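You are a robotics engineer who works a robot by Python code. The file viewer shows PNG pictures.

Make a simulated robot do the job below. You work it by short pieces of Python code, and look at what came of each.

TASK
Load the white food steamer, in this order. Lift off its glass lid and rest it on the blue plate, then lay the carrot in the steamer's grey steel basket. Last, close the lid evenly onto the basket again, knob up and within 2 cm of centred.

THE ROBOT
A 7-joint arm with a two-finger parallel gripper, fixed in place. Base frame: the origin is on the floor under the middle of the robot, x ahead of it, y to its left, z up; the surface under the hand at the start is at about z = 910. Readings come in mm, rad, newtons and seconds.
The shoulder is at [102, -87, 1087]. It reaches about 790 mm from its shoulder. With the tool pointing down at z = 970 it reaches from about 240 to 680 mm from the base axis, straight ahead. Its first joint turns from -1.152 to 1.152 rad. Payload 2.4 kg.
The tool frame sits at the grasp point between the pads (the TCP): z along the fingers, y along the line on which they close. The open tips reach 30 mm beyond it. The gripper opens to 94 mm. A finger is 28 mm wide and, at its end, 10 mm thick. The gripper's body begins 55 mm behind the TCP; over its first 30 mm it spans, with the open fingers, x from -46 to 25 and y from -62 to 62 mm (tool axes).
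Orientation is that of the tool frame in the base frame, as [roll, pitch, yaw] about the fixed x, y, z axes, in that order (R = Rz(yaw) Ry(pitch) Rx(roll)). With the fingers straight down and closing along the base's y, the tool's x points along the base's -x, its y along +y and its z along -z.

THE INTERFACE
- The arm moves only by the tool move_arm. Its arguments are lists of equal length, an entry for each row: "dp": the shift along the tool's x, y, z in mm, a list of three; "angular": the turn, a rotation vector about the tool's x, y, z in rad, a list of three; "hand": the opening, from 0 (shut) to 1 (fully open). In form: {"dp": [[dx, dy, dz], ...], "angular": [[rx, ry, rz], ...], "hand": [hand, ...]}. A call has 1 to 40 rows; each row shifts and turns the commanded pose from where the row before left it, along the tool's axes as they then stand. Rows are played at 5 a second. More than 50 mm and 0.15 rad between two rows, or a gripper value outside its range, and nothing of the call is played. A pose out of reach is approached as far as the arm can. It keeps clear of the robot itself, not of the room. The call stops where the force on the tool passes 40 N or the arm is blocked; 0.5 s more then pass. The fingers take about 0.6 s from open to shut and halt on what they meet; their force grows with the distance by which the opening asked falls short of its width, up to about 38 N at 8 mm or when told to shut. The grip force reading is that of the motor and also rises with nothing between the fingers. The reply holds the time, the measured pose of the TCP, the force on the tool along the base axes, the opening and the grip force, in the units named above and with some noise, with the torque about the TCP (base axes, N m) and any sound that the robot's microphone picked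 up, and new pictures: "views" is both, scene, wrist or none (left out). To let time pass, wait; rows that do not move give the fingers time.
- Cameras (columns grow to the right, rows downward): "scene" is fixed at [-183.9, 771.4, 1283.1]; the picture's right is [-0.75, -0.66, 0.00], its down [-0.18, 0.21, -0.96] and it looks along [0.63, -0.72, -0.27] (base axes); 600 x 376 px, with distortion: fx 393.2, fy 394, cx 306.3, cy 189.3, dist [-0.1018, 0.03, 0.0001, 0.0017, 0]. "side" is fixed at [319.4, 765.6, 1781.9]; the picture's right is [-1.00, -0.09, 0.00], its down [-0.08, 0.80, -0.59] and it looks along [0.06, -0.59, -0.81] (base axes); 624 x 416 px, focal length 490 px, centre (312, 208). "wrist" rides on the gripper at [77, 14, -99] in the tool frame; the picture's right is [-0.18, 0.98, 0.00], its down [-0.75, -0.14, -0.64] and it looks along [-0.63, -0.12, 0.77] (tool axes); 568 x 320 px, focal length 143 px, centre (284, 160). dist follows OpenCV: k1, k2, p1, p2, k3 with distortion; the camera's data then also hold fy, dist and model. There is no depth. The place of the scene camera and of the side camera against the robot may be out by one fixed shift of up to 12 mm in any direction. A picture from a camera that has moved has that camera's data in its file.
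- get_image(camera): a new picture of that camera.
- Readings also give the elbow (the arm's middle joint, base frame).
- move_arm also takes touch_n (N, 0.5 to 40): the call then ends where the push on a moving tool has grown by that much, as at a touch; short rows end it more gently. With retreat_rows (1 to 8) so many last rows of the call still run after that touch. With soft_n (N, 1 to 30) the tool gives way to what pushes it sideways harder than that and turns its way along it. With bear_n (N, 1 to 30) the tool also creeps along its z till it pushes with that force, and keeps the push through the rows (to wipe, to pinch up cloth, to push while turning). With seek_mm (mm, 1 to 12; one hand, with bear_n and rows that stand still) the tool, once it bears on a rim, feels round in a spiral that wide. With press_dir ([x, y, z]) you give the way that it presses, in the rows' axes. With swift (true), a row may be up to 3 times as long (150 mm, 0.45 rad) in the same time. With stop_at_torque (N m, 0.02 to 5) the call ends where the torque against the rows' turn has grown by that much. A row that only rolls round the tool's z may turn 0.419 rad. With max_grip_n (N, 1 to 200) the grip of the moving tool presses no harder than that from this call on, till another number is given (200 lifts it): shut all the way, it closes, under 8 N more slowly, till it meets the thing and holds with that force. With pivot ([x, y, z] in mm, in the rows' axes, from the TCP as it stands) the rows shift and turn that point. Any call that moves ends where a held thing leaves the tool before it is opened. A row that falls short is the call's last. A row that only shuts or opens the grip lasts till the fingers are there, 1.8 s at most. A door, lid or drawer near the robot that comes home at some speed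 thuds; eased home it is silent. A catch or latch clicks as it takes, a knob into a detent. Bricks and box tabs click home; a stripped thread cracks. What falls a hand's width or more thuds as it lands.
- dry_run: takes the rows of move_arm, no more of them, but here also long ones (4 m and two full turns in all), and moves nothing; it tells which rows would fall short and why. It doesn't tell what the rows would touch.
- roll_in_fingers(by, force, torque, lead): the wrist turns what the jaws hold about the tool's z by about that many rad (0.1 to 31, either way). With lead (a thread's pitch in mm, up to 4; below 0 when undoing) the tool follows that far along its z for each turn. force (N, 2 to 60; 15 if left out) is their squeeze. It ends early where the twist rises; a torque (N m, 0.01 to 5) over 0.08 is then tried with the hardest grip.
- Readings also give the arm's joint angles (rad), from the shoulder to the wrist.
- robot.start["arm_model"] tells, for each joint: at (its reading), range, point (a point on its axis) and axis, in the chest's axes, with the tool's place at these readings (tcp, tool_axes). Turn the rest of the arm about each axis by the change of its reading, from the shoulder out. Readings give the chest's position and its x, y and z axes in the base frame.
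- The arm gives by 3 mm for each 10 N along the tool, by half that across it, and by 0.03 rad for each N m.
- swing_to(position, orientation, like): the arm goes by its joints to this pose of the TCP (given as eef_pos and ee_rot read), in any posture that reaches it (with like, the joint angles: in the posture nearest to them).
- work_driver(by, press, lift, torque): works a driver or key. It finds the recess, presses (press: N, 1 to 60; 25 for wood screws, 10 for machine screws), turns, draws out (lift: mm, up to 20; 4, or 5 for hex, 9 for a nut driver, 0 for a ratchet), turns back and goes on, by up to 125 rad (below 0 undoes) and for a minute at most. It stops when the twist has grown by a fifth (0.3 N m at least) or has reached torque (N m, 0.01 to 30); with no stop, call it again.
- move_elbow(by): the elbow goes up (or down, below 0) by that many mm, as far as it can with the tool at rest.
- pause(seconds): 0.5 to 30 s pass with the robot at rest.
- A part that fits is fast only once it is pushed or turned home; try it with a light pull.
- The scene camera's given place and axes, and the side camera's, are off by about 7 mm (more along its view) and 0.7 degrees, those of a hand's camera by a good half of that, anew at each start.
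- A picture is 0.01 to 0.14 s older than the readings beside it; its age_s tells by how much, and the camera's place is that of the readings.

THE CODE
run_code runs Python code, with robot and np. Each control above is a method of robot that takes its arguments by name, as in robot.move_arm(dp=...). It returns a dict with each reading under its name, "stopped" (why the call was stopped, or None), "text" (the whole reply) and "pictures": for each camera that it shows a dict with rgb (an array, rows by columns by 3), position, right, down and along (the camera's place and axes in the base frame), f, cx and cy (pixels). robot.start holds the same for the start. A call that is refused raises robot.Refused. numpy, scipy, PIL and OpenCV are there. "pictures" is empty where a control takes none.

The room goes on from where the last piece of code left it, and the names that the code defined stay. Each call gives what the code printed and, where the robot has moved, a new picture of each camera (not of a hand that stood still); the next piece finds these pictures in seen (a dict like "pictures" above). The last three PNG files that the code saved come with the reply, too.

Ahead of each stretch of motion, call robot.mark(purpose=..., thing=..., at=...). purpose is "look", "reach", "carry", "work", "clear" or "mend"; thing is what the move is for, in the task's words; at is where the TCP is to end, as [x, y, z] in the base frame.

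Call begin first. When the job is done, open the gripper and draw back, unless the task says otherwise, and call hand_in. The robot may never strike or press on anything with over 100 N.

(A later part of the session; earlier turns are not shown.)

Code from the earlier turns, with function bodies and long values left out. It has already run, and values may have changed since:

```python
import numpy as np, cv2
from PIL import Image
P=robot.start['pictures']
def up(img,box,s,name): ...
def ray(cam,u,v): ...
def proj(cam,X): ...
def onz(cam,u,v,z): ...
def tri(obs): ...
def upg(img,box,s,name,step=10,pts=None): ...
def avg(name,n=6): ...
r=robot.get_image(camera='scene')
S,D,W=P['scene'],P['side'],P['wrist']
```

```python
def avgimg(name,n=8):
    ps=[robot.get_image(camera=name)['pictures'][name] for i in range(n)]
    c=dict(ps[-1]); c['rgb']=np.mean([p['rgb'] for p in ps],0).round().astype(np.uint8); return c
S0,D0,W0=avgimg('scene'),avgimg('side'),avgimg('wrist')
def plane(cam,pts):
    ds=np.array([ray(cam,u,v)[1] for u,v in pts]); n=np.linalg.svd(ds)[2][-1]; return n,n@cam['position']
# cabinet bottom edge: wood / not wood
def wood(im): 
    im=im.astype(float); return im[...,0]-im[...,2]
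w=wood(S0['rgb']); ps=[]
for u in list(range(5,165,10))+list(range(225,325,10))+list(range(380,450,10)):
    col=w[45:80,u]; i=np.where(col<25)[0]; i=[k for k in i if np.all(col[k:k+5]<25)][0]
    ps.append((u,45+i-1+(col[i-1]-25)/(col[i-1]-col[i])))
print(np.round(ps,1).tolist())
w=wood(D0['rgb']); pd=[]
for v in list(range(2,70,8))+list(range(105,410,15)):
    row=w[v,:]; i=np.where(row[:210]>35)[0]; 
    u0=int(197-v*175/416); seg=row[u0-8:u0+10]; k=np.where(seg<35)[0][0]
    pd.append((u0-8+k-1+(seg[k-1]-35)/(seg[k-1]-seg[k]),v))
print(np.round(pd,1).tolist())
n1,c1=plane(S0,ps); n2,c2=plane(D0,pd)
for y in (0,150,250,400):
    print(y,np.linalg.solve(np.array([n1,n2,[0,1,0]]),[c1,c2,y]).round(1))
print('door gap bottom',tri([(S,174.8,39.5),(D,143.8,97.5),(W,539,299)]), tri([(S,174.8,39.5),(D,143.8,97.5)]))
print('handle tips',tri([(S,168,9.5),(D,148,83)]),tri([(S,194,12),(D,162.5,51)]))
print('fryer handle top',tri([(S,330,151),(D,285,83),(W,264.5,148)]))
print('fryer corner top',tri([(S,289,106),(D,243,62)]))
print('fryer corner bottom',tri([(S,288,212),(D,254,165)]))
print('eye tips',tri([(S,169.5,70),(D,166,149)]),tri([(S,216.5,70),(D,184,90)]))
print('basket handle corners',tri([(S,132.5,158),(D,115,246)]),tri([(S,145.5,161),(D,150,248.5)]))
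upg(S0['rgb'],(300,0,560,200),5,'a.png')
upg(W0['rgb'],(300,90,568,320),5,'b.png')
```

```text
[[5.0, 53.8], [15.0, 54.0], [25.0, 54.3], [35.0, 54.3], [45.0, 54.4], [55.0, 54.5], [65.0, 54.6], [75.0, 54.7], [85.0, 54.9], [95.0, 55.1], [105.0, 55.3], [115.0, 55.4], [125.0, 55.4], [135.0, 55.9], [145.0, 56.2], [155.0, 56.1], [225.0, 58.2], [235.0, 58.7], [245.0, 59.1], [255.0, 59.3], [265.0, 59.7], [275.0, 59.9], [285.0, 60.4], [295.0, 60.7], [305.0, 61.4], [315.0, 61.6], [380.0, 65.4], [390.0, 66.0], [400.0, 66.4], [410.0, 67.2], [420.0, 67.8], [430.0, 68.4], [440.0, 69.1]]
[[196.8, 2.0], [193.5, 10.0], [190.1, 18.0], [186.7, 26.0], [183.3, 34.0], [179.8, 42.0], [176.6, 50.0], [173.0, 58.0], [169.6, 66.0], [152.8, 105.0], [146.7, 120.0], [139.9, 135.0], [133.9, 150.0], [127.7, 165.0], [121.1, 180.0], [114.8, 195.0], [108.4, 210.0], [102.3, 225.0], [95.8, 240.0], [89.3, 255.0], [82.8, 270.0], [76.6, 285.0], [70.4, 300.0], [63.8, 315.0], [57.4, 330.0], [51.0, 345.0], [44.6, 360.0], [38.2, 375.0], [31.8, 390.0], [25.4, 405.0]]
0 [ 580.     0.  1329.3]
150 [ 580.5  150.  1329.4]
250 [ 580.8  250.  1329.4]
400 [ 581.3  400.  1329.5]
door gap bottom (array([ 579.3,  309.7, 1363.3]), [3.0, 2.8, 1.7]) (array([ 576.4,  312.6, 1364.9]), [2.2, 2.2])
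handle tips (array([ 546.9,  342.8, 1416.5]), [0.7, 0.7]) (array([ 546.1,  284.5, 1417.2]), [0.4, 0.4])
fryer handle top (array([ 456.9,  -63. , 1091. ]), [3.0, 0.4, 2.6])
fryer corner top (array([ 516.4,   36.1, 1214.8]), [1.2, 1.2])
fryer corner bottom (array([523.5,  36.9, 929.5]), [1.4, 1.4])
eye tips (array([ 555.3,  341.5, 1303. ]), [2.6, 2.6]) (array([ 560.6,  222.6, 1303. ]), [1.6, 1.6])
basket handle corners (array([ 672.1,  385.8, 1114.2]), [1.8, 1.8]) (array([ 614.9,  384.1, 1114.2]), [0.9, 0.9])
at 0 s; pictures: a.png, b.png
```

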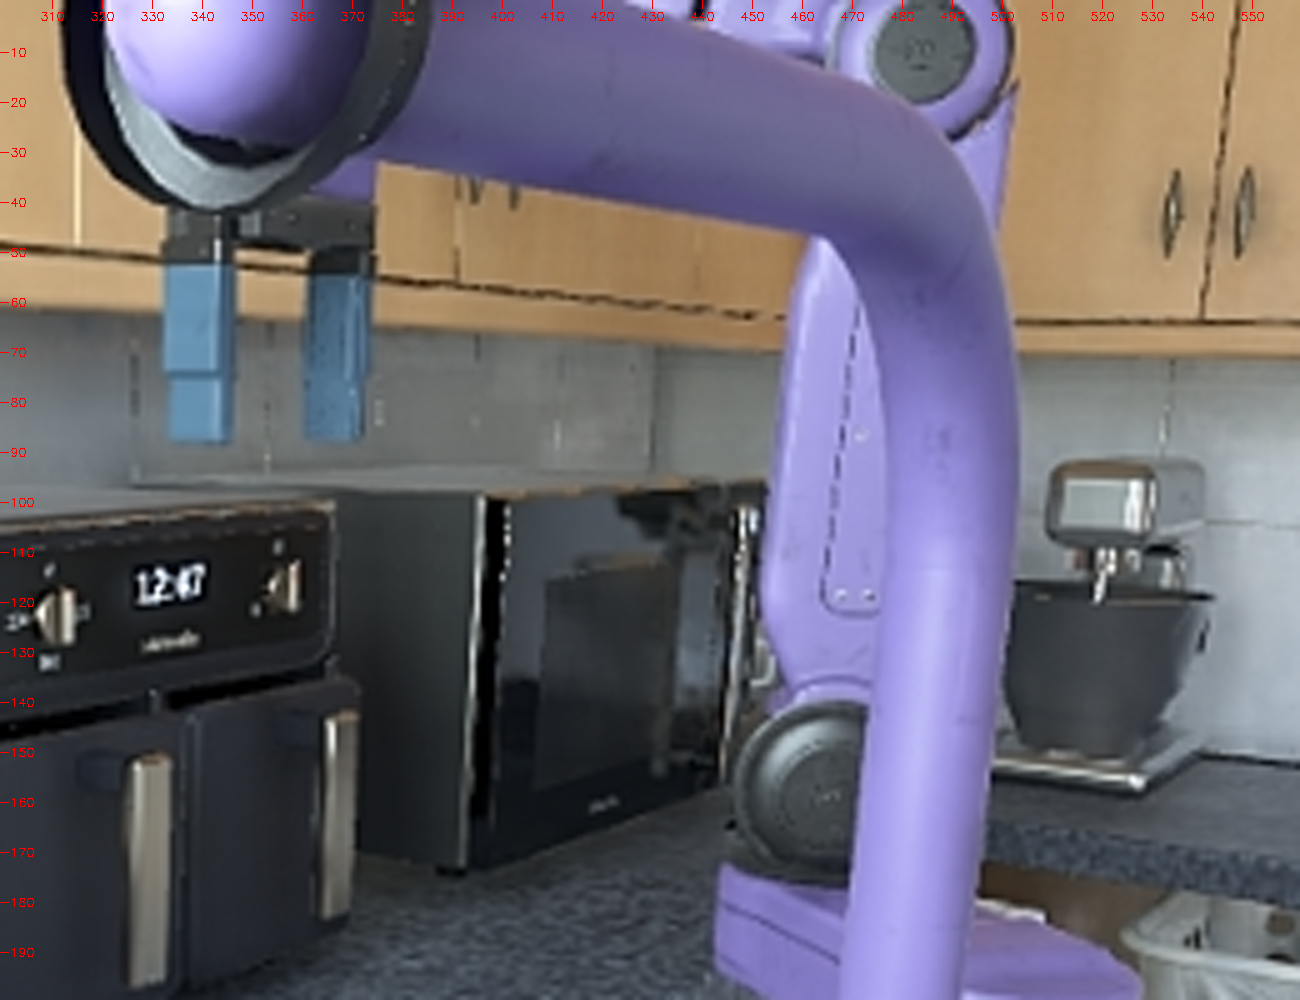

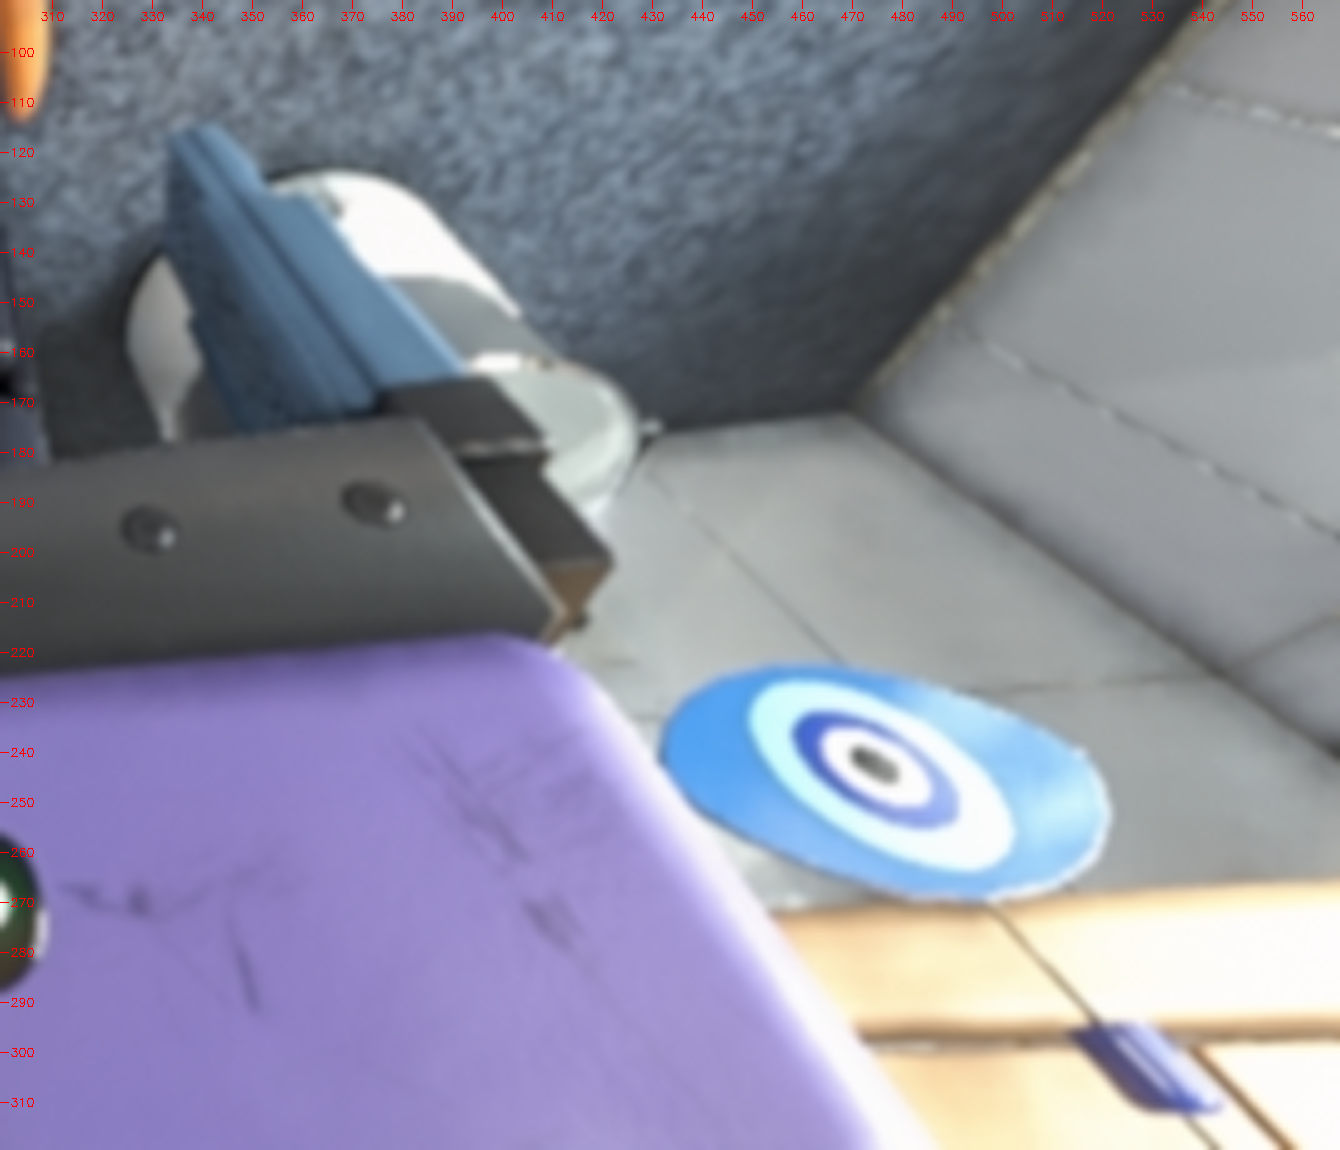

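```python
from scipy.optimize import least_squares
from scipy.spatial.transform import Rotation as Rot
def adj(cam,p):
    c=dict(cam); R=Rot.from_rotvec(p[3:6]).as_matrix()
    c['position']=np.array(cam['position'])+p[:3]
    for k in('right','down','along'): c[k]=R@np.array(cam[k])
    return c
def circ(c,r,n=360):
    a=np.linspace(0,2*np.pi,n,endpoint=False); return np.stack([c[0]+r*np.cos(a),c[1]+r*np.sin(a),np.full(n,c[2])],1)
def cdist(cam,c,r,pts):
    q=proj(cam,circ(c,r,180)); pts=np.array(pts,float)
    d=np.linalg.norm(q[None]-pts[:,None],axis=2); i=d.argmin(1)
    t=q[(i+1)%180]-q[i-1]; t/=np.linalg.norm(t,axis=1)[:,None]
    e=pts-q[i]; return e[:,0]*t[:,1]-e[:,1]*t[:,0]
def contour(im,box,fn,th,s=4):
    x0,y0,x1,y1=box
    f=cv2.resize(fn(im[y0:y1,x0:x1].astype(np.float32)),None,fx=s,fy=s,interpolation=cv2.INTER_LINEAR)
    cs,_=cv2.findContours((f>th).astype(np.uint8),cv2.RETR_EXTERNAL,cv2.CHAIN_APPROX_NONE)
    c=max(cs,key=cv2.contourArea)[:,0,:].astype(float)
    return (c+0.5)/s-0.5+[x0,y0]
blue=lambda im: im[...,2]-im[...,0]
plS=contour(S0['rgb'],(160,255,285,325),blue,55)[::25]
plD=contour(D0['rgb'],(268,270,386,385),blue,55)[::25]
plW=contour(W0['rgb'],(388,0,500,92),blue,55); plW=plW[plW[:,1]>2][::25]
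lidD=[(104,224.5),(113,229.5),(122,232),(138,233.7),(157,232),(179,225),(197,214.5),(210,201),(217.5,189),(220.5,175),(219.5,162),(214.5,152.5),(205,142.5),(195,136),(186,132.5),(160,130.5),(146,132)]
lidS=[(141,150),(146,153.5),(160,155),(180,154.7),(200,153.5),(220,150.5),(232,146.8),(237,143)]
seamS=[(150,187.5),(160,190.5),(180,192.5),(200,191),(220,187.5),(232,183)]
seamD=[(125,249.5),(140,254.7),(155,256.3),(175,254),(195,245),(210,232.5),(220,218),(223.5,203)]
botS=[(149,230),(160,235),(185,237.5),(210,235),(230,228),(240,221.5)]
botD=[(127,272),(140,282),(155,287),(170,289),(190,286.5),(210,277),(225,263),(234,245)]
cams0=[S0,D0,W0]
pts=[[(0,195.3,69.6),(1,178.7,119),(2,474.5,242.5)],
[(0,192.3,36),(1,164,81),(2,528.5,303)],
[(0,299.5,224),(1,283.2,180),(2,304.5,114)],
[(0,340.3,233.3),(1,341,183),(2,302.5,68)],
[(0,174.8,39.5),(1,143.8,97.5),(2,539,299)],
[(0,168,9.5),(1,148,83)],[(0,194,12),(1,162.5,51)],
[(0,329.5,151),(1,285,83),(2,264.5,148)],
[(0,367,142.5),(1,295,31),(2,197,159)],
[(0,132.5,158),(1,115,246)],[(0,145.5,161),(1,150,248.5)],
[(0,188,131),(1,148.7,164.7)]]
X0=np.array([tri([(cams0[i],u,v) for i,u,v in o])[0] for o in pts])
def res(x):
    cs=[adj(cams0[i],x[6*i:6*i+6]) for i in range(3)]
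    r=[x[0:3]/7,x[3:6]/0.008,x[6:9]/7,x[9:12]/0.008,x[12:15]/2.5,x[15:18]/0.005]
    px,py,pz,pr,sx,sy,lz,lr,mz,mr,bz,br=x[18:30]
    X=x[30:].reshape(-1,3)
    for Xi,o in zip(X,pts):
        for i,u,v in o: r.append((proj(cs[i],Xi)[0]-[u,v])/0.7)
    for c,p in zip(cs,(plS,plD,plW)): r.append(cdist(c,(px,py,pz),pr,p)/1.0)
    r+= [cdist(cs[0],(sx,sy,lz),lr,lidS)/0.8,cdist(cs[1],(sx,sy,lz),lr,lidD)/0.8,
         cdist(cs[0],(sx,sy,mz),mr,seamS)/0.7,cdist(cs[1],(sx,sy,mz),mr,seamD)/0.7,
         cdist(cs[0],(sx,sy,bz),br,botS)/0.7,cdist(cs[1],(sx,sy,bz),br,botD)/0.7]
    # finger tips
    r.append((proj(cs[0],[[334.1,8.7+52,1258.9],[334.1,8.7-52,1258.9]])-[[339.6,87.7],[366.2,87.7]]).ravel()/0.7)
    r.append((proj(cs[1],[[334.1,8.7+57,1258.9]])-[[343.7,61]]).ravel()/0.8)
    r.append([(X[2,2]-924)/3,(X[3,2]-924)/3])
    return np.concatenate(r)
x0=np.r_[np.zeros(18),327,411,928,97,643,253,1128,110,1045,105,925,115,X0.ravel()]
sol=least_squares(res,x0,x_scale=np.r_[[1,1,1,.001,.001,.001]*3,np.ones(len(x0)-18)])
x=sol.x; print(sol.cost,len(sol.fun)); print(x[:18].reshape(3,6).round(4)); print(x[18:30].round(1)); print(x[30:].reshape(-1,3).round(1))
cov=np.linalg.inv(sol.jac.T@sol.jac); print(np.sqrt(np.diag(cov))[18:30].round(1))
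aS,aD,aW=x[:6].copy(),x[6:12].copy(),x[12:18].copy()
Sc,Dc=adj(S0,aS),adj(D0,aD)
n1,c1=plane(Sc,ps); n2,c2=plane(Dc,pd)
for y in (0,250): print(y,np.linalg.solve(np.array([n1,n2,[0,1,0]]),[c1,c2,y]).round(1))
px,py,pz,pr,sx,sy,lz,lr,mz,mr,bz,br=x[18:30]
for z in range(1120,1180,5): print(z,proj(Sc,[sx,sy,z]).round(1),proj(Dc,[sx,sy,z]).round(1))
for z in range(1030,1070,5): print(z,proj(Dc,[sx,sy,z]).round(1),proj(Dc,circ((sx,sy,z),mr-2))[:,1].min().round(1))
```

```text
47.75040214027503 259
[[ 5.2259e+00 -5.2265e+00  3.7774e+00  7.2000e-03  2.0000e-03 -6.7000e-03]
 [ 1.0822e+00 -7.5892e+00  2.7648e+00  5.1000e-03 -3.3000e-03 -1.4000e-03]
 [ 6.7060e-01 -3.0053e+00  2.4390e+00  6.6000e-03  5.1000e-03  3.1000e-03]]
[ 331.   402.8  931.7   94.7  647.9  243.2 1125.4  115.9 1039.1  107.6
  935.2  118.9]
[[ 555.2  273.9 1301.9]
 [ 559.3  274.  1369.7]
 [ 455.5   59.5  918.3]
 [ 323.2   63.3  926.2]
 [ 577.7  304.3 1365.4]
 [ 550.1  332.5 1415.1]
 [ 549.3  273.8 1415.5]
 [ 457.7  -66.7 1089.1]
 [ 458.6 -256.8 1087.8]
 [ 676.4  377.  1112.5]
 [ 618.9  375.9 1112.7]
 [ 646.8  244.1 1161. ]]
[1.9 2.3 2.  0.5 2.2 2.2 1.6 0.7 1.8 1.  2.3 1.1]
0 [ 583.2    0.  1326.2]
250 [ 584.1  250.  1328.1]
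1120 [[189.7 147.6]] [[154.5 179.8]]
1125 [[189.5 145.6]] [[153.8 178. ]]
1130 [[189.4 143.5]] [[153.  176.2]]
1135 [[189.2 141.5]] [[152.3 174.3]]
1140 [[189.  139.4]] [[151.5 172.5]]
1145 [[188.9 137.4]] [[150.7 170.6]]
1150 [[188.7 135.3]] [[149.9 168.7]]
1155 [[188.5 133.2]] [[149.1 166.7]]
1160 [[188.4 131.2]] [[148.3 164.8]]
1165 [[188.2 129.1]] [[147.5 162.8]]
1170 [[188.1 127. ]] [[146.6 160.8]]
1175 [[187.9 124.9]] [[145.8 158.8]]
1030 [[167.1 209.9]] 167.5
1035 [[166.4 208.3]] 165.9
1040 [[165.8 206.8]] 164.2
1045 [[165.1 205.2]] 162.6
1050 [[164.4 203.6]] 160.9
1055 [[163.8 202. ]] 159.3
1060 [[163.1 200.4]] 157.6
1065 [[162.4 198.8]] 155.9
at 0 s; pictures: none, as the robot has not moved
```

```python
from scipy.interpolate import CubicSpline, PchipInterpolator
from scipy.spatial.transform import RotationSpline, Slerp
AM=robot.start['arm_model']; CH=np.array(robot.start['chest position'])
q0=np.array(AM['at']); JP=np.array(AM['point'])+CH; JA=np.array(AM['axis']); JA/=np.linalg.norm(JA,axis=1)[:,None]
TCP0=np.array(AM['tcp'])+CH; RT0=np.array(AM['tool_axes']).T; QR=np.array(AM['range'])
def fk(q):
    R=np.eye(3);t=np.zeros(3);ps=[];ax=[]
    for i in range(7):
        ps.append(R@JP[i]+t);ax.append(R@JA[i])
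        Ri=cv2.Rodrigues(JA[i]*(q[i]-q0[i]))[0]
        t=R@(JP[i]-Ri@JP[i])+t;R=R@Ri
    return R@TCP0+t,R@RT0,np.array(ps),np.array(ax)
def ik(p,Rd,q,it=40):
    q=np.array(q,float)
    for k in range(it):
        x,R,ps,ax=fk(q)
        e=np.r_[(p-x)/1000,0.3*Rot.from_matrix(Rd@R.T).as_rotvec()]
        if np.linalg.norm(e)<1e-4:break
        J=np.vstack([np.cross(ax,(x-ps)/1000).T,0.3*ax.T])
        q=np.clip(q+J.T@np.linalg.solve(J@J.T+1e-4*np.eye(6),e),QR[:,0],QR[:,1])
    return q,np.linalg.norm(e)*1000
RD=np.diag([-1.,1,-1])
def ori(head,tilt,roll=0):
    return (Rot.from_euler('z',head,degrees=True)*Rot.from_euler('y',-tilt,degrees=True)*Rot.from_euler('z',roll,degrees=True)).as_matrix()@RD
last=robot.start
def pose(r=None):
    r=r or last
    return np.array(r['eef_pos'],float),Rot.from_euler('xyz',r['ee_rot']).as_matrix()
def path(wps,v=30,w=0.11,ramp=3,start=None,h0=None):
    """smooth path through waypoints (pos,R,hand); v mm and w rad per row"""
    p,R=start or pose()
    Ps=np.array([p]+[a[0] for a in wps],float); Rs=Rot.from_matrix([R]+[a[1] for a in wps]); H=[wps[0][2] if h0 is None else h0]+[a[2] for a in wps]
    d=np.maximum(np.linalg.norm(np.diff(Ps,axis=0),axis=1)/v,(Rs[:-1].inv()*Rs[1:]).magnitude()/w); d=np.maximum(d,0.05)
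    s=np.r_[0,np.cumsum(d)]
    fp=PchipInterpolator(s,Ps); fr=PchipInterpolator(s,(Rs*Rs[0].inv()).as_rotvec())
    ss=np.linspace(0,s[-1],400); pp=fp(ss); rr=Rot.from_rotvec(fr(ss))
    L=np.r_[0,np.cumsum(np.maximum(np.linalg.norm(np.diff(pp,axis=0),axis=1)/v,(rr[:-1].inv()*rr[1:]).magnitude()/w)+1e-9)]
    n=1
    while True:
        k=np.arange(n); sp=np.minimum(1,np.minimum(k+1,n-k)/(ramp+1.))
        if sp.sum()>=L[-1]:break
        n+=1
    u=np.interp(np.cumsum(sp)/sp.sum()*L[-1],L,ss)
    return [(p,R,H[0])]+[(fp(a),(Rot.from_rotvec(fr(a))*Rs[0]).as_matrix(),float(np.interp(a,s,H))) for a in u]
def rows(pa):
    dp=[];an=[];h=[]
    for a,b in zip(pa[:-1],pa[1:]):
        dp.append((a[1].T@(b[0]-a[0])).tolist());an.append(Rot.from_matrix(a[1].T@b[1]).as_rotvec().tolist());h.append(b[2])
    return dict(dp=dp,angular=an,hand=h)
def sim(pa,q=None,show=3):
    q=np.array(last['joint angles']) if q is None else q; out=[]
    for i,(p,R,h) in enumerate(pa):
        q,e=ik(p,R,q); out.append(q)
        if show and (i%show==0 or i==len(pa)-1): print(i,p.round(0),q.round(2),round(e,1),'wrist',fk(q)[2][5].round(0),'cam',(p+R@[77,14,-99]).round(0))
    return out
RL=ori(55,58)
pa1=path([((430,135,1245),ori(30,32),1),((515,195,1215),RL,1)])
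qs=sim(pa1)
pa2=path([((605,200,1188),RL,1),((640,233,1170),RL,1)],start=pa1[-1][:2]); qs=sim(pa2,qs[-1])
pa3=path([((640,233,1192),RL,1),((500,235,1195),ori(60,58),1),((370,340,1150),ori(80,58),1),((331,391,1040),ori(90,58),1),((331,391,975),ori(90,58),1)],start=pa2[-1][:2]); qs=sim(pa3,qs[-1])
print(robot.dry_run(**rows(pa1+pa2[1:]))['text'])
print(robot.dry_run(**rows((pa1+pa2[1:]+pa3[1:])[::2]))['text'])
```

```text
0 [ 334.    9. 1289.] [ 0.71 -1.1  -0.12  1.51  0.    1.75  0.39] 0.0 wrist [ 334.    9. 1487.] cam [ 257.   23. 1388.]
3 [ 353.   39. 1279.] [ 0.67 -1.15 -0.12  1.55 -0.04  1.6   0.37] 0.0 wrist [ 330.   36. 1476.] cam [ 264.   43. 1369.]
6 [ 393.   95. 1261.] [ 0.63 -1.22 -0.1   1.64 -0.09  1.26  0.28] 0.0 wrist [ 329.   71. 1446.] cam [ 288.   73. 1327.]
9 [ 436.  140. 1243.] [ 0.65 -1.25 -0.04  1.72 -0.04  0.87  0.07] 0.0 wrist [ 342.   83. 1408.] cam [ 327.   90. 1282.]
12 [ 479.  175. 1227.] [ 0.75 -1.28  0.1   1.73  0.35  0.53 -0.47] 0.0 wrist [ 375.   74. 1362.] cam [ 380.   97. 1238.]
15 [ 511.  193. 1216.] [ 0.91 -1.37  0.29  1.63  0.98  0.49 -1.2 ] 0.0 wrist [ 414.   59. 1324.] cam [ 426.  101. 1206.]
16 [ 515.  195. 1215.] [ 0.93 -1.38  0.31  1.61  1.05  0.5  -1.28] 0.0 wrist [ 419.   57. 1320.] cam [ 432.  101. 1202.]
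0 [ 515.  195. 1215.] [ 0.93 -1.38  0.31  1.61  1.05  0.5  -1.28] 0.0 wrist [ 419.   57. 1320.] cam [ 432.  101. 1202.]
3 [ 558.  196. 1204.] [ 0.88 -1.29  0.43  1.47  1.04  0.55 -1.29] 0.0 wrist [ 461.   58. 1309.] cam [ 475.  102. 1191.]
6 [ 628.  216. 1177.] [ 0.74 -1.11  0.66  1.21  1.    0.6  -1.25] 0.0 wrist [ 531.   79. 1282.] cam [ 545.  122. 1164.]
8 [ 640.  233. 1170.] [ 0.68 -1.07  0.71  1.15  0.98  0.59 -1.22] 0.1 wrist [ 544.   95. 1275.] cam [ 557.  139. 1157.]
0 [ 640.  233. 1170.] [ 0.68 -1.07  0.71  1.15  0.98  0.59 -1.22] 0.1 wrist [ 544.   95. 1275.] cam [ 557.  139. 1157.]
3 [ 617.  233. 1194.] [ 0.7  -1.1   0.62  1.21  0.95  0.6  -1.18] 0.0 wrist [ 523.   95. 1299.] cam [ 535.  138. 1181.]
6 [ 528.  234. 1195.] [ 0.88 -1.38  0.43  1.52  1.09  0.5  -1.33] 0.0 wrist [ 441.   91. 1300.] cam [ 451.  135. 1182.]
9 [ 446.  260. 1188.] [ 0.96 -1.59  0.32  1.71  1.23  0.47 -1.49] 0.0 wrist [ 377.  107. 1292.] cam [ 382.  152. 1175.]
12 [ 386.  321. 1162.] [ 0.94 -1.72  0.38  1.72  1.37  0.48 -1.66] 0.0 wrist [ 347.  158. 1267.] cam [ 343.  203. 1149.]
15 [ 344.  373. 1105.] [ 0.96 -1.84  0.56  1.67  1.58  0.52 -1.94] 0.0 wrist [ 333.  205. 1209.] cam [ 322.  249. 1092.]
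18 [ 331.  391. 1020.] [ 1.05 -1.96  0.8   1.6   1.82  0.57 -2.25] 0.0 wrist [ 331.  223. 1125.] cam [ 317.  266. 1007.]
21 [331. 391. 975.] [ 1.1  -2.    0.92  1.55  1.92  0.6  -2.38] 0.1 wrist [ 331.  223. 1080.] cam [317. 266. 962.]
every row is in reach
every row is in reach
at 0 s; pictures: scene, wrist, side
```

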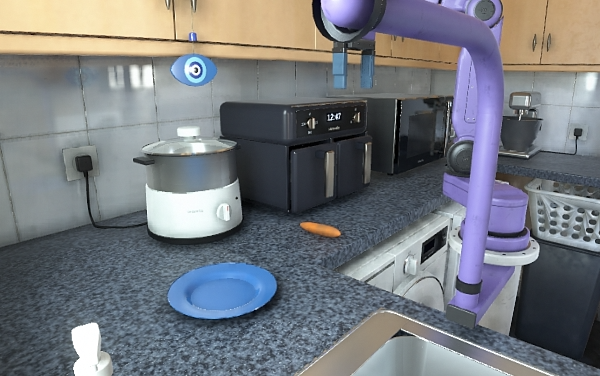

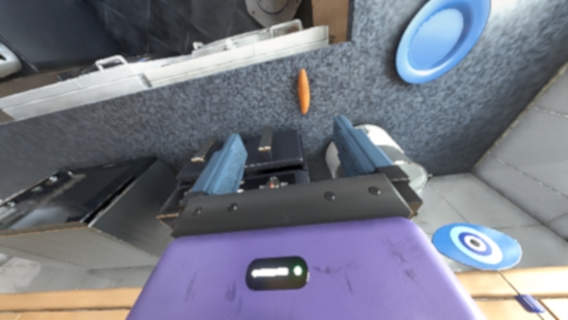

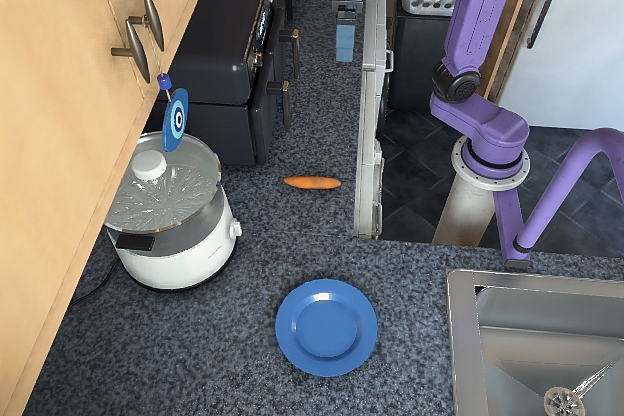

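```python
def go(pa,**kw):
    global last
    last=robot.move_arm(**rows(pa),**kw); print(last['text']); return last
robot.mark(purpose='reach',thing='glass lid',at=[640,233,1170])
go(pa1)
S1,D1,W1=avgimg('scene',4),avgimg('side',4),avgimg('wrist',4); r1=last
upg(S1['rgb'],(150,0,420,180),5,'a.png')
upg(D1['rgb'],(130,0,400,180),5,'b.png')
upg(W1['rgb'],(120,80,440,280),4,'c.png')
```

```text
time: 3.6
eef_pos: [514.8, 193.5, 1215.2]
ee_rot: [-3.133, 1.009, -2.174]
force: [0.9, -0.6, 0.2]
ft_torque: [0.0, -0.01, 0.02]
grip_width: 94.3
grasp_force: 0.0
joint angles: [0.904, -1.354, 0.304, 1.627, 1.047, 0.494, -1.283]
elbow: [183.2, -57.3, 1389.8]
joints allow a turn about the tool's z of: [4.538, -1.745]
chest position: [-0.1, 1.1, 1119.8]
chest axes: [[1.0, 0.0, 0.0], [0.0, 1.0, 0.0], [0.0, 0.0, 1.0]]
at 4 s; pictures: scene, wrist, side, a.png, b.png, c.png
```

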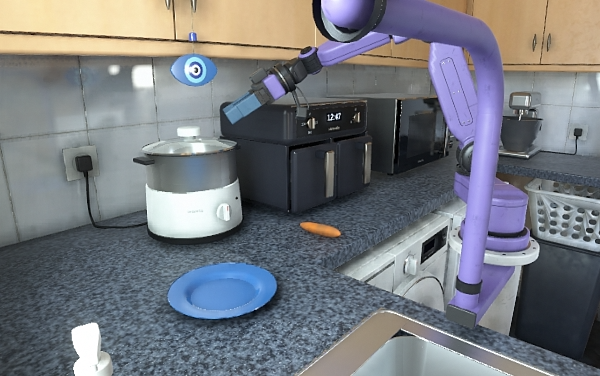

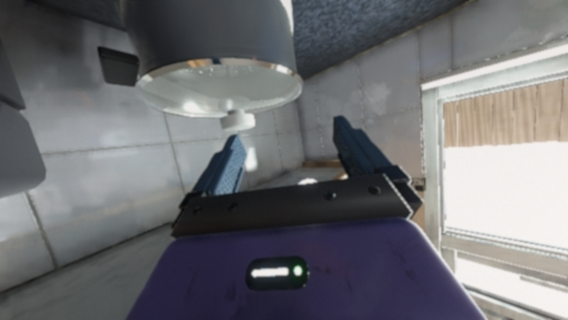

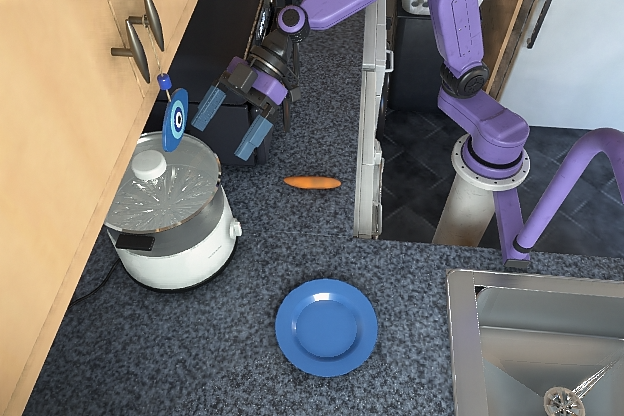

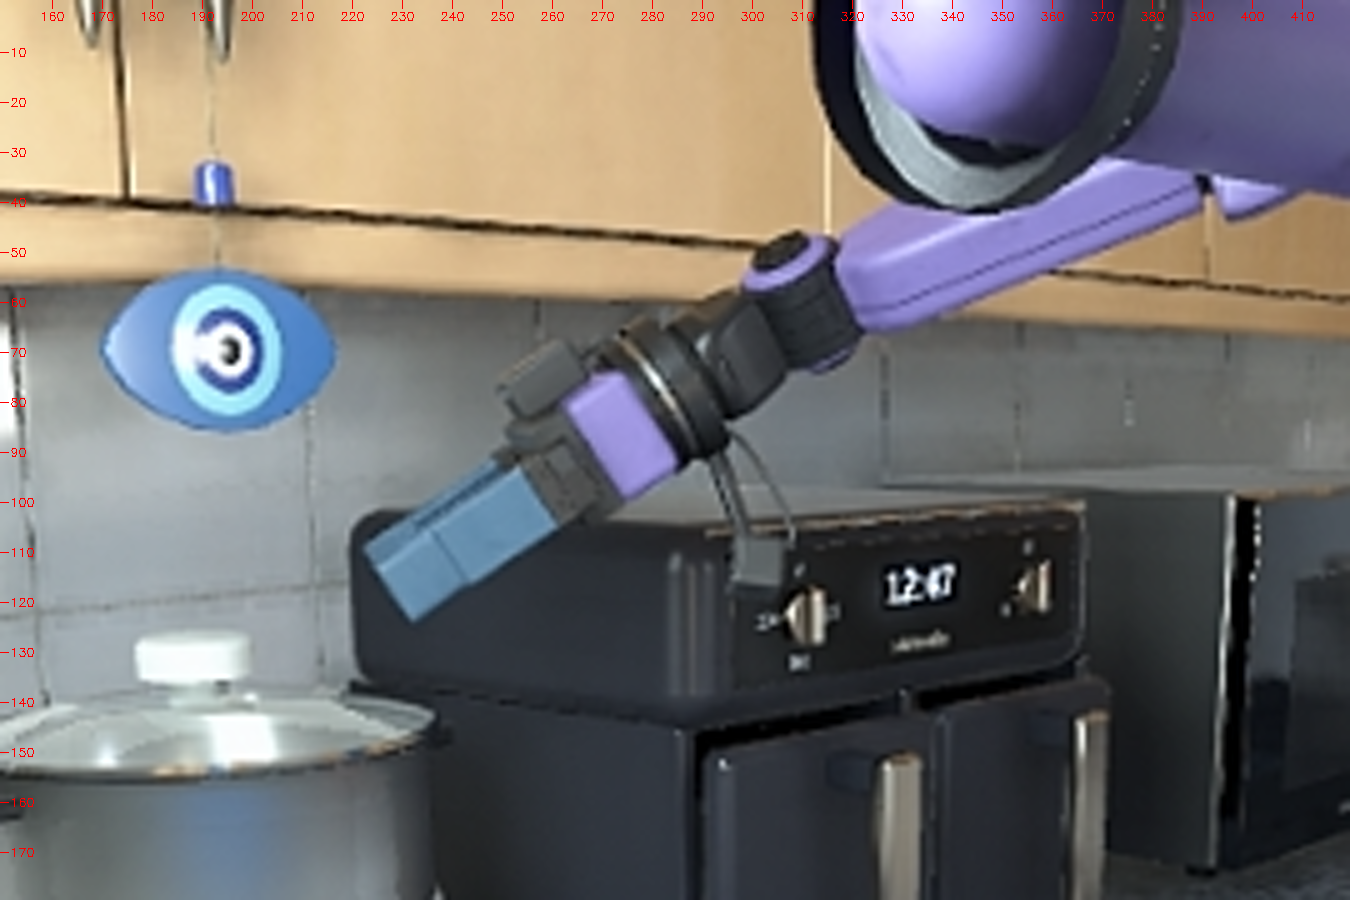

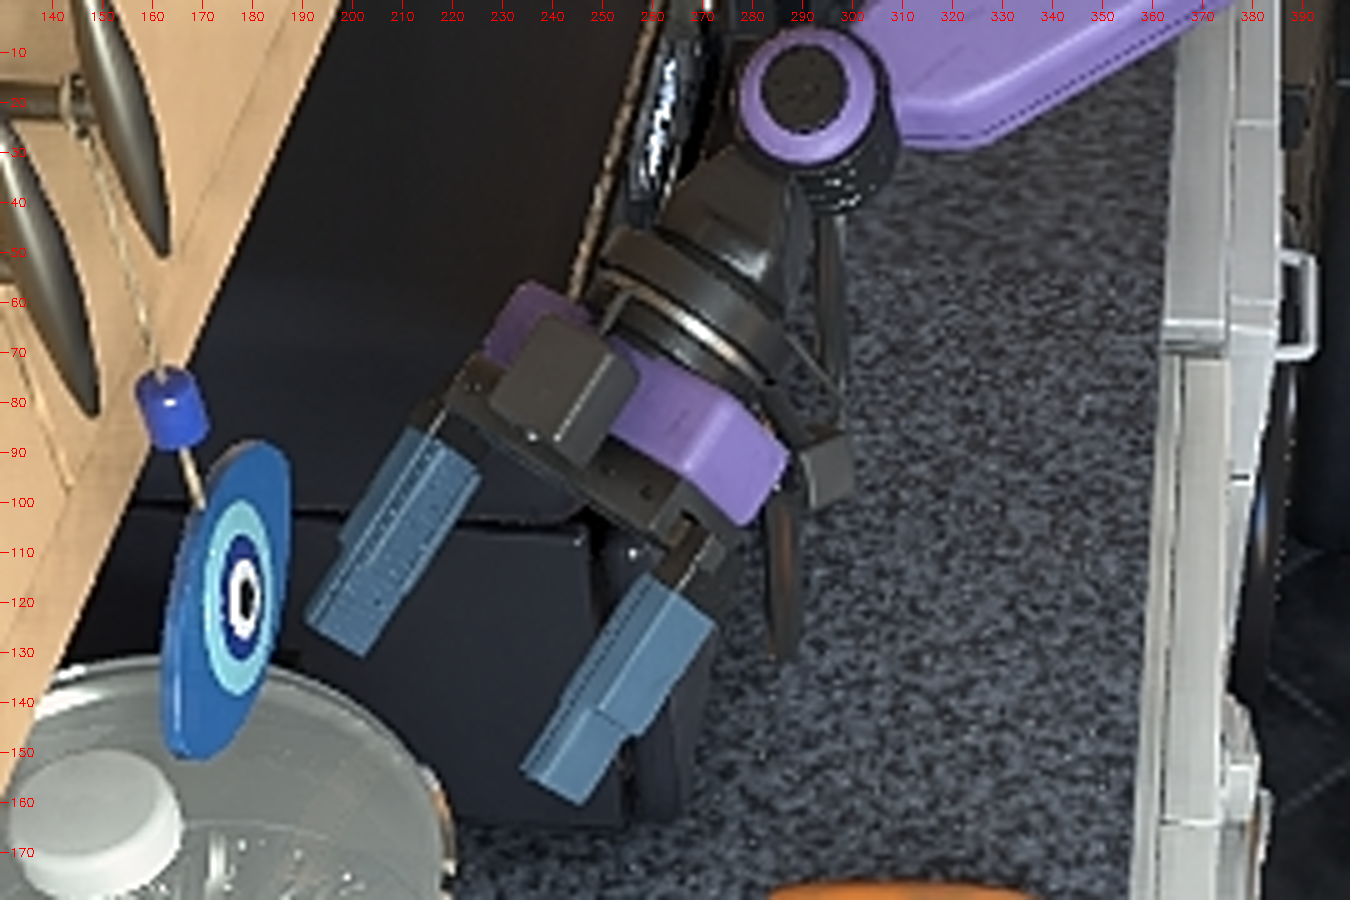

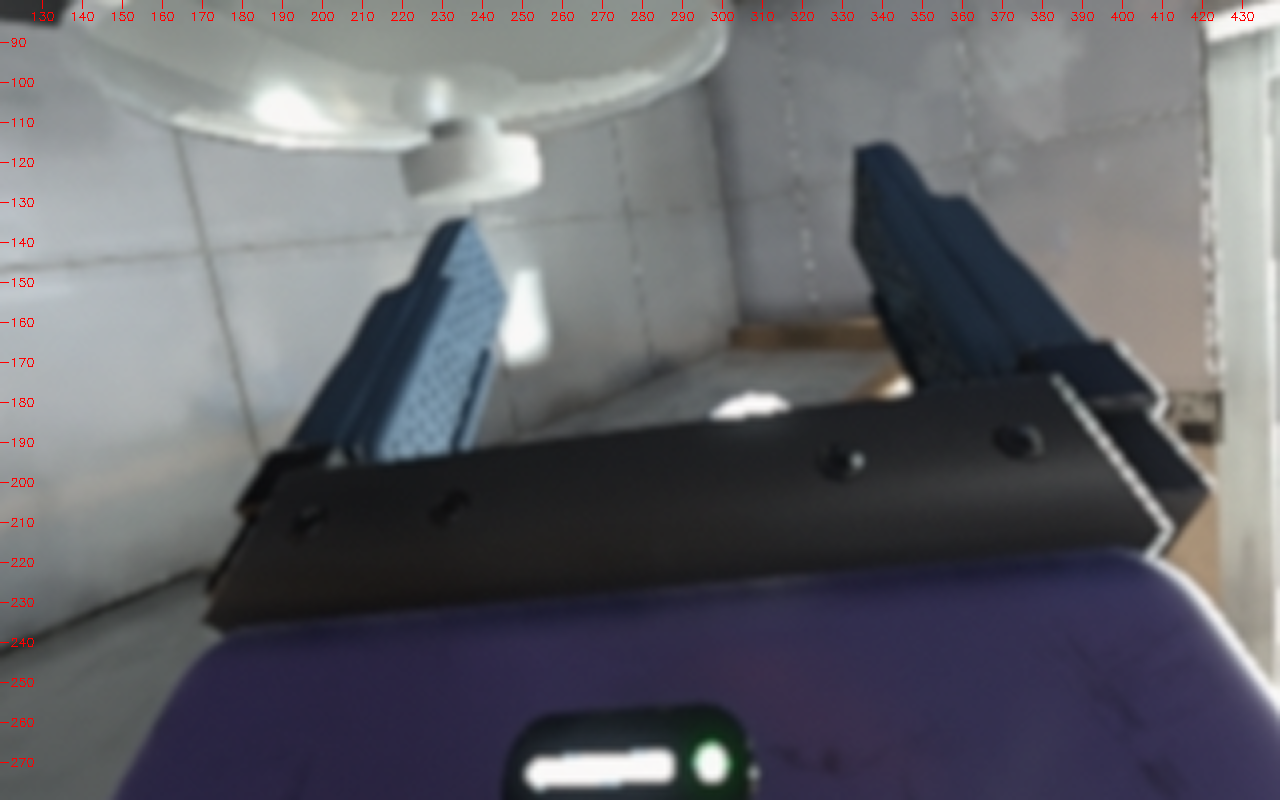

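```python
p1,R1=pose(r1); p0,R0=pose(robot.start)
def adjW(cam,a,R):  # a given at the start pose, carried with the tool
    M=R@R0.T; return adj(cam,np.r_[M@a[:3],M@a[3:]])
def T(p,R,X): return p+np.atleast_2d(X)@R.T
tips=[[14,57,30],[-14,57,30],[-14,47,30],[14,-47,30],[-14,-47,30],[-14,-57,30]]
print(proj(Sc,T(p1,R1,tips)).round(1).tolist()); print(proj(Dc,T(p1,R1,tips)).round(1).tolist())
Wc=adjW(W1,aW,R1)
print(proj(Wc,T(p1,R1,[[14,47,30],[14,57,30],[-14,47,30],[14,-47,30],[14,-57,30],[-14,-47,30]])).round(1).tolist())
print(proj(W1,T(p1,R1,[[14,47,30],[14,57,30],[-14,47,30],[14,-47,30],[14,-57,30],[-14,-47,30]])).round(1).tolist())
for nm,o in dict(tipA=[(232,123.5),(245.5,160.3)],tipB=[(223.5,113),(237,155)],camc=[(301.5,112),(295,93)],box=[(258,76),(243,78)],wristcap=[(305.5,49.5),(290.5,17.5)],purp=[(273.5,86.5),(278.5,92)],ring=[(283,76),(268,62)]).items():
    X,e=tri([(Sc,*o[0]),(Dc,*o[1])]); print(nm,(R1.T@(X-p1)).round(1),e)
K=(647.3,243.6)
q=np.vstack([circ((*K,1170),26.5,40),circ((*K,1151),26.5,40),circ((*K,1125.4),116,120)])
upg(W1['rgb'],(110,30,330,160),6,'a.png',pts=proj(Wc,q))
upg(D1['rgb'],(100,120,260,240),8,'b.png',pts=proj(Dc,np.vstack([q,T(p1,R1,tips)])))
upg(S1['rgb'],(130,90,260,170),10,'c.png',pts=proj(Sc,np.vstack([q,T(p1,R1,tips)])))
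```

```text
[[233.1, 124.8], [225.4, 113.7], [225.2, 113.3], [230.0, 119.5], [223.1, 109.5], [222.9, 109.1]]
[[246.1, 159.8], [237.7, 155.3], [233.3, 152.2], [202.6, 130.0], [193.3, 124.7], [189.2, 121.9]]
[[331.7, 115.9], [342.6, 114.0], [331.0, 140.6], [238.2, 132.0], [229.0, 133.6], [247.5, 153.5]]
[[330.3, 117.2], [341.2, 115.3], [329.7, 142.0], [236.0, 133.4], [226.8, 134.9], [245.7, 154.7]]
tipA [10.1 58.9 30.7] [0.3, 0.3]
tipB [-17.4  57.7  31.3] [1.1, 1.1]
camc [  80.5   26.1 -111.9] [0.1, 0.1]
box [-36.2   3.4 -75.4] [0.2, 0.2]
wristcap [ -27.4   11.4 -194.7] [0.8, 0.8]
purp [ -3.9  50.7 -87.4] [1.1, 1.1]
ring [  -6.     5.2 -121.7] [0.9, 0.9]
at 4 s; pictures: a.png, b.png, c.png
```

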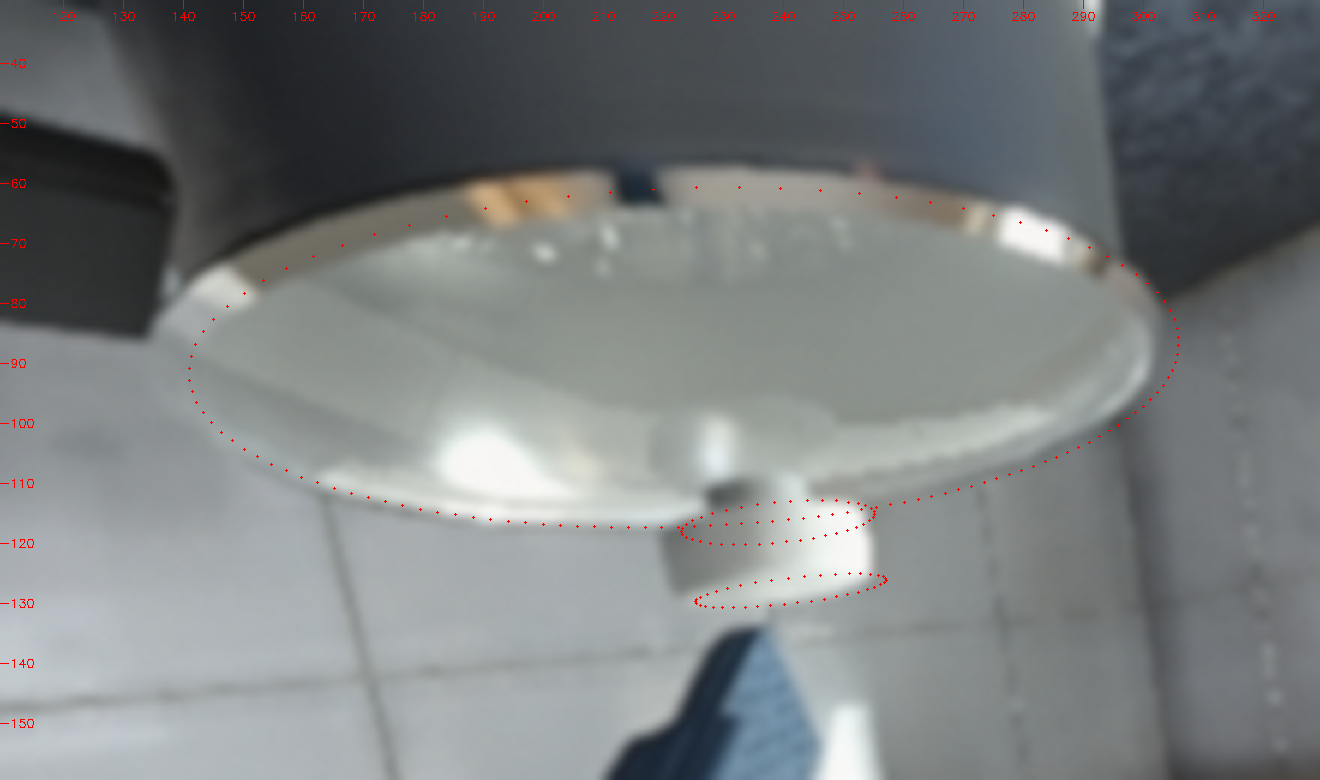

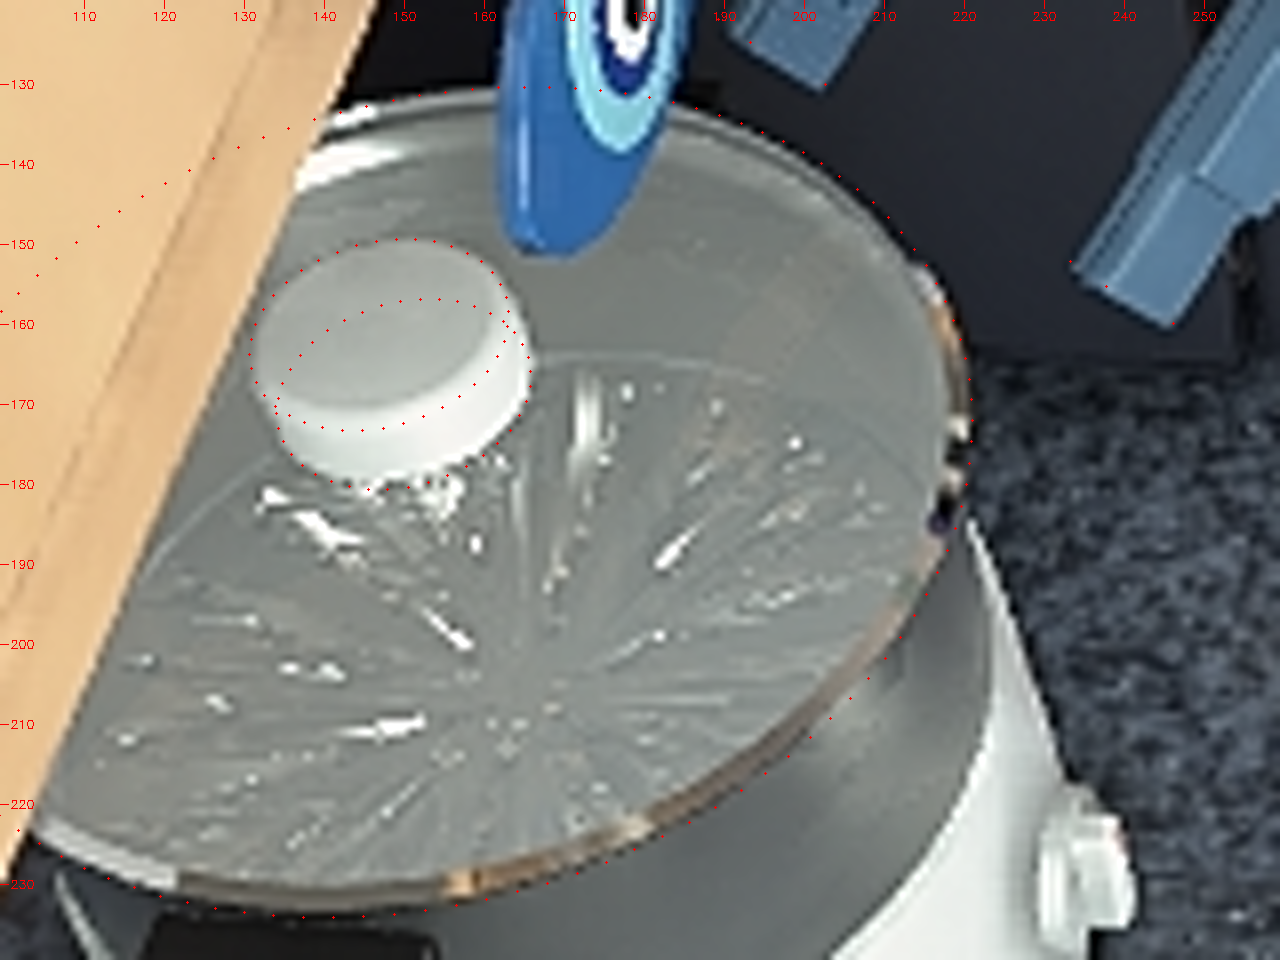

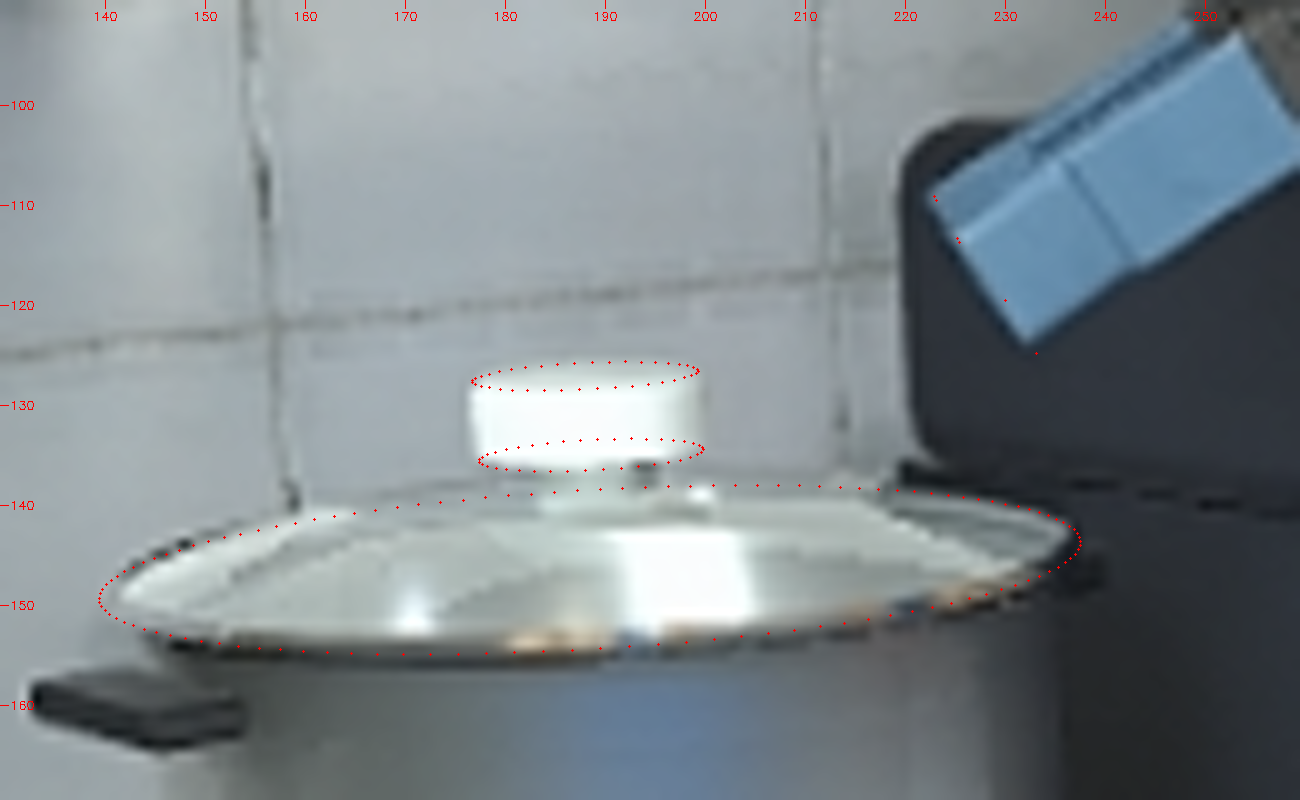

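```python
lidW=[(135.5,86),(140,79.5),(160,70),(190,62.5),(220,60.3),(250,61),(280,66.5),(297,74.5),(302.7,87),(296,98),(280,106),(200,116.7),(165,111),(145,100)]
def res2(x):
    r=[res(x[:-2])]
    cS,cD=adj(S0,x[:6]),adj(D0,x[6:12]); cW=adjW(W1,x[12:18],R1)
    px,py,pz,pr,sx,sy,lz,lr,mz,mr,bz,br=x[18:30]; X=x[30:-2].reshape(-1,3); yi,yo=x[-2:]
    r.append(cdist(cW,(sx,sy,lz),lr,lidW)/1.0)
    r.append((proj(cW,X[-1])[0]-[237.3,121])/0.7)
    r.append((X[-1,:2]-[sx,sy])/0.5)
    r.append((proj(cS,T(p1,R1,[[14,yo,30],[-14,yo,30],[-14,-yo,30]]))-[[232.2,124.2],[224.8,113.6],[222,109]]).ravel()/0.6)
    r.append((proj(cD,T(p1,R1,[[14,yo,30],[-14,yi,30],[14,-yi,30],[-14,-yo,30]]))-[[245.8,160.6],[233.3,153],[202,131],[190,123.7]]).ravel()/0.7)
    r.append((proj(cW,T(p1,R1,[[14,yi,30],[-14,yi,30],[14,-yi,30],[-14,-yi,30]]))-[[333.3,116.3],[333,141],[237,133.6],[246.3,153.5]]).ravel()/0.8)
    r.append([(yi-47)/1,(yo-57)/1])
    return np.concatenate(r)
sol2=least_squares(res2,np.r_[sol.x,47,57],x_scale=np.r_[[1,1,1,.001,.001,.001]*3,np.ones(len(x0)-16)])
x=sol2.x; print(sol2.cost,len(sol2.fun)); print(x[:18].reshape(3,6).round(4)); print(x[18:30].round(1)); print(x[30:-2].reshape(-1,3).round(1),x[-2:])
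aS,aD,aW=x[:6].copy(),x[6:12].copy(),x[12:18].copy()
Sc,Dc=adj(S0,aS),adj(D0,aD)
px,py,pz,pr,sx,sy,lz,lr,mz,mr,bz,br=x[18:30]
n1,c1=plane(Sc,ps); n2,c2=plane(Dc,pd)
for y in (0,250): print(y,np.linalg.solve(np.array([n1,n2,[0,1,0]]),[c1,c2,y]).round(1))
print('eye tips',tri([(Sc,169.5,70),(Dc,166,149)]),tri([(Sc,216.5,70),(Dc,184,90)]))
o,d=ray(Sc,194,86); print('eye bottom',o+d*(560-o[0])/d[0])
print('fryer',tri([(Sc,289,106),(Dc,243,62)]),tri([(Sc,288,212),(Dc,254,165)]))
```

```text
62.27990724637241 301
[[ 8.9810e+00 -6.8101e+00  3.4250e+00  7.1000e-03  2.7000e-03 -9.5000e-03]
 [ 1.4455e+00 -9.6747e+00 -4.3830e-01  3.5000e-03 -6.3000e-03 -3.5000e-03]
 [ 3.0240e-01 -2.6705e+00  1.2093e+00  4.0000e-03  1.7000e-03  2.0000e-04]]
[ 333.1  400.2  931.3   94.5  649.1  239.6 1124.4  115.7 1038.6  107.7
  934.7  118.8]
[[ 555.1  272.1 1301.5]
 [ 558.9  272.5 1369. ]
 [ 456.5   57.4  918.3]
 [ 324.3   61.7  926.3]
 [ 577.4  302.5 1364.7]
 [ 550.2  330.2 1413.9]
 [ 549.3  271.6 1414.4]
 [ 457.9  -68.  1089.1]
 [ 458.6 -258.5 1087.6]
 [ 677.5  373.7 1111.9]
 [ 619.9  372.8 1112.1]
 [ 649.1  239.5 1158.3]] [47.98977607 56.12574938]
0 [ 583.1    0.  1325.3]
250 [ 584.4  250.  1327.1]
eye tips (array([ 558.9,  329.7, 1300.8]), [1.4, 1.4]) (array([ 564. ,  210. , 1299.9]), [0.6, 0.6])
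eye bottom [ 560.          274.83489912 1266.78380924]
fryer (array([ 519.4,   23. , 1210.5]), [0.3, 0.3]) (array([528.3,  24. , 923.5]), [0.1, 0.1])
at 4 s; pictures: none, as the robot has not moved
```

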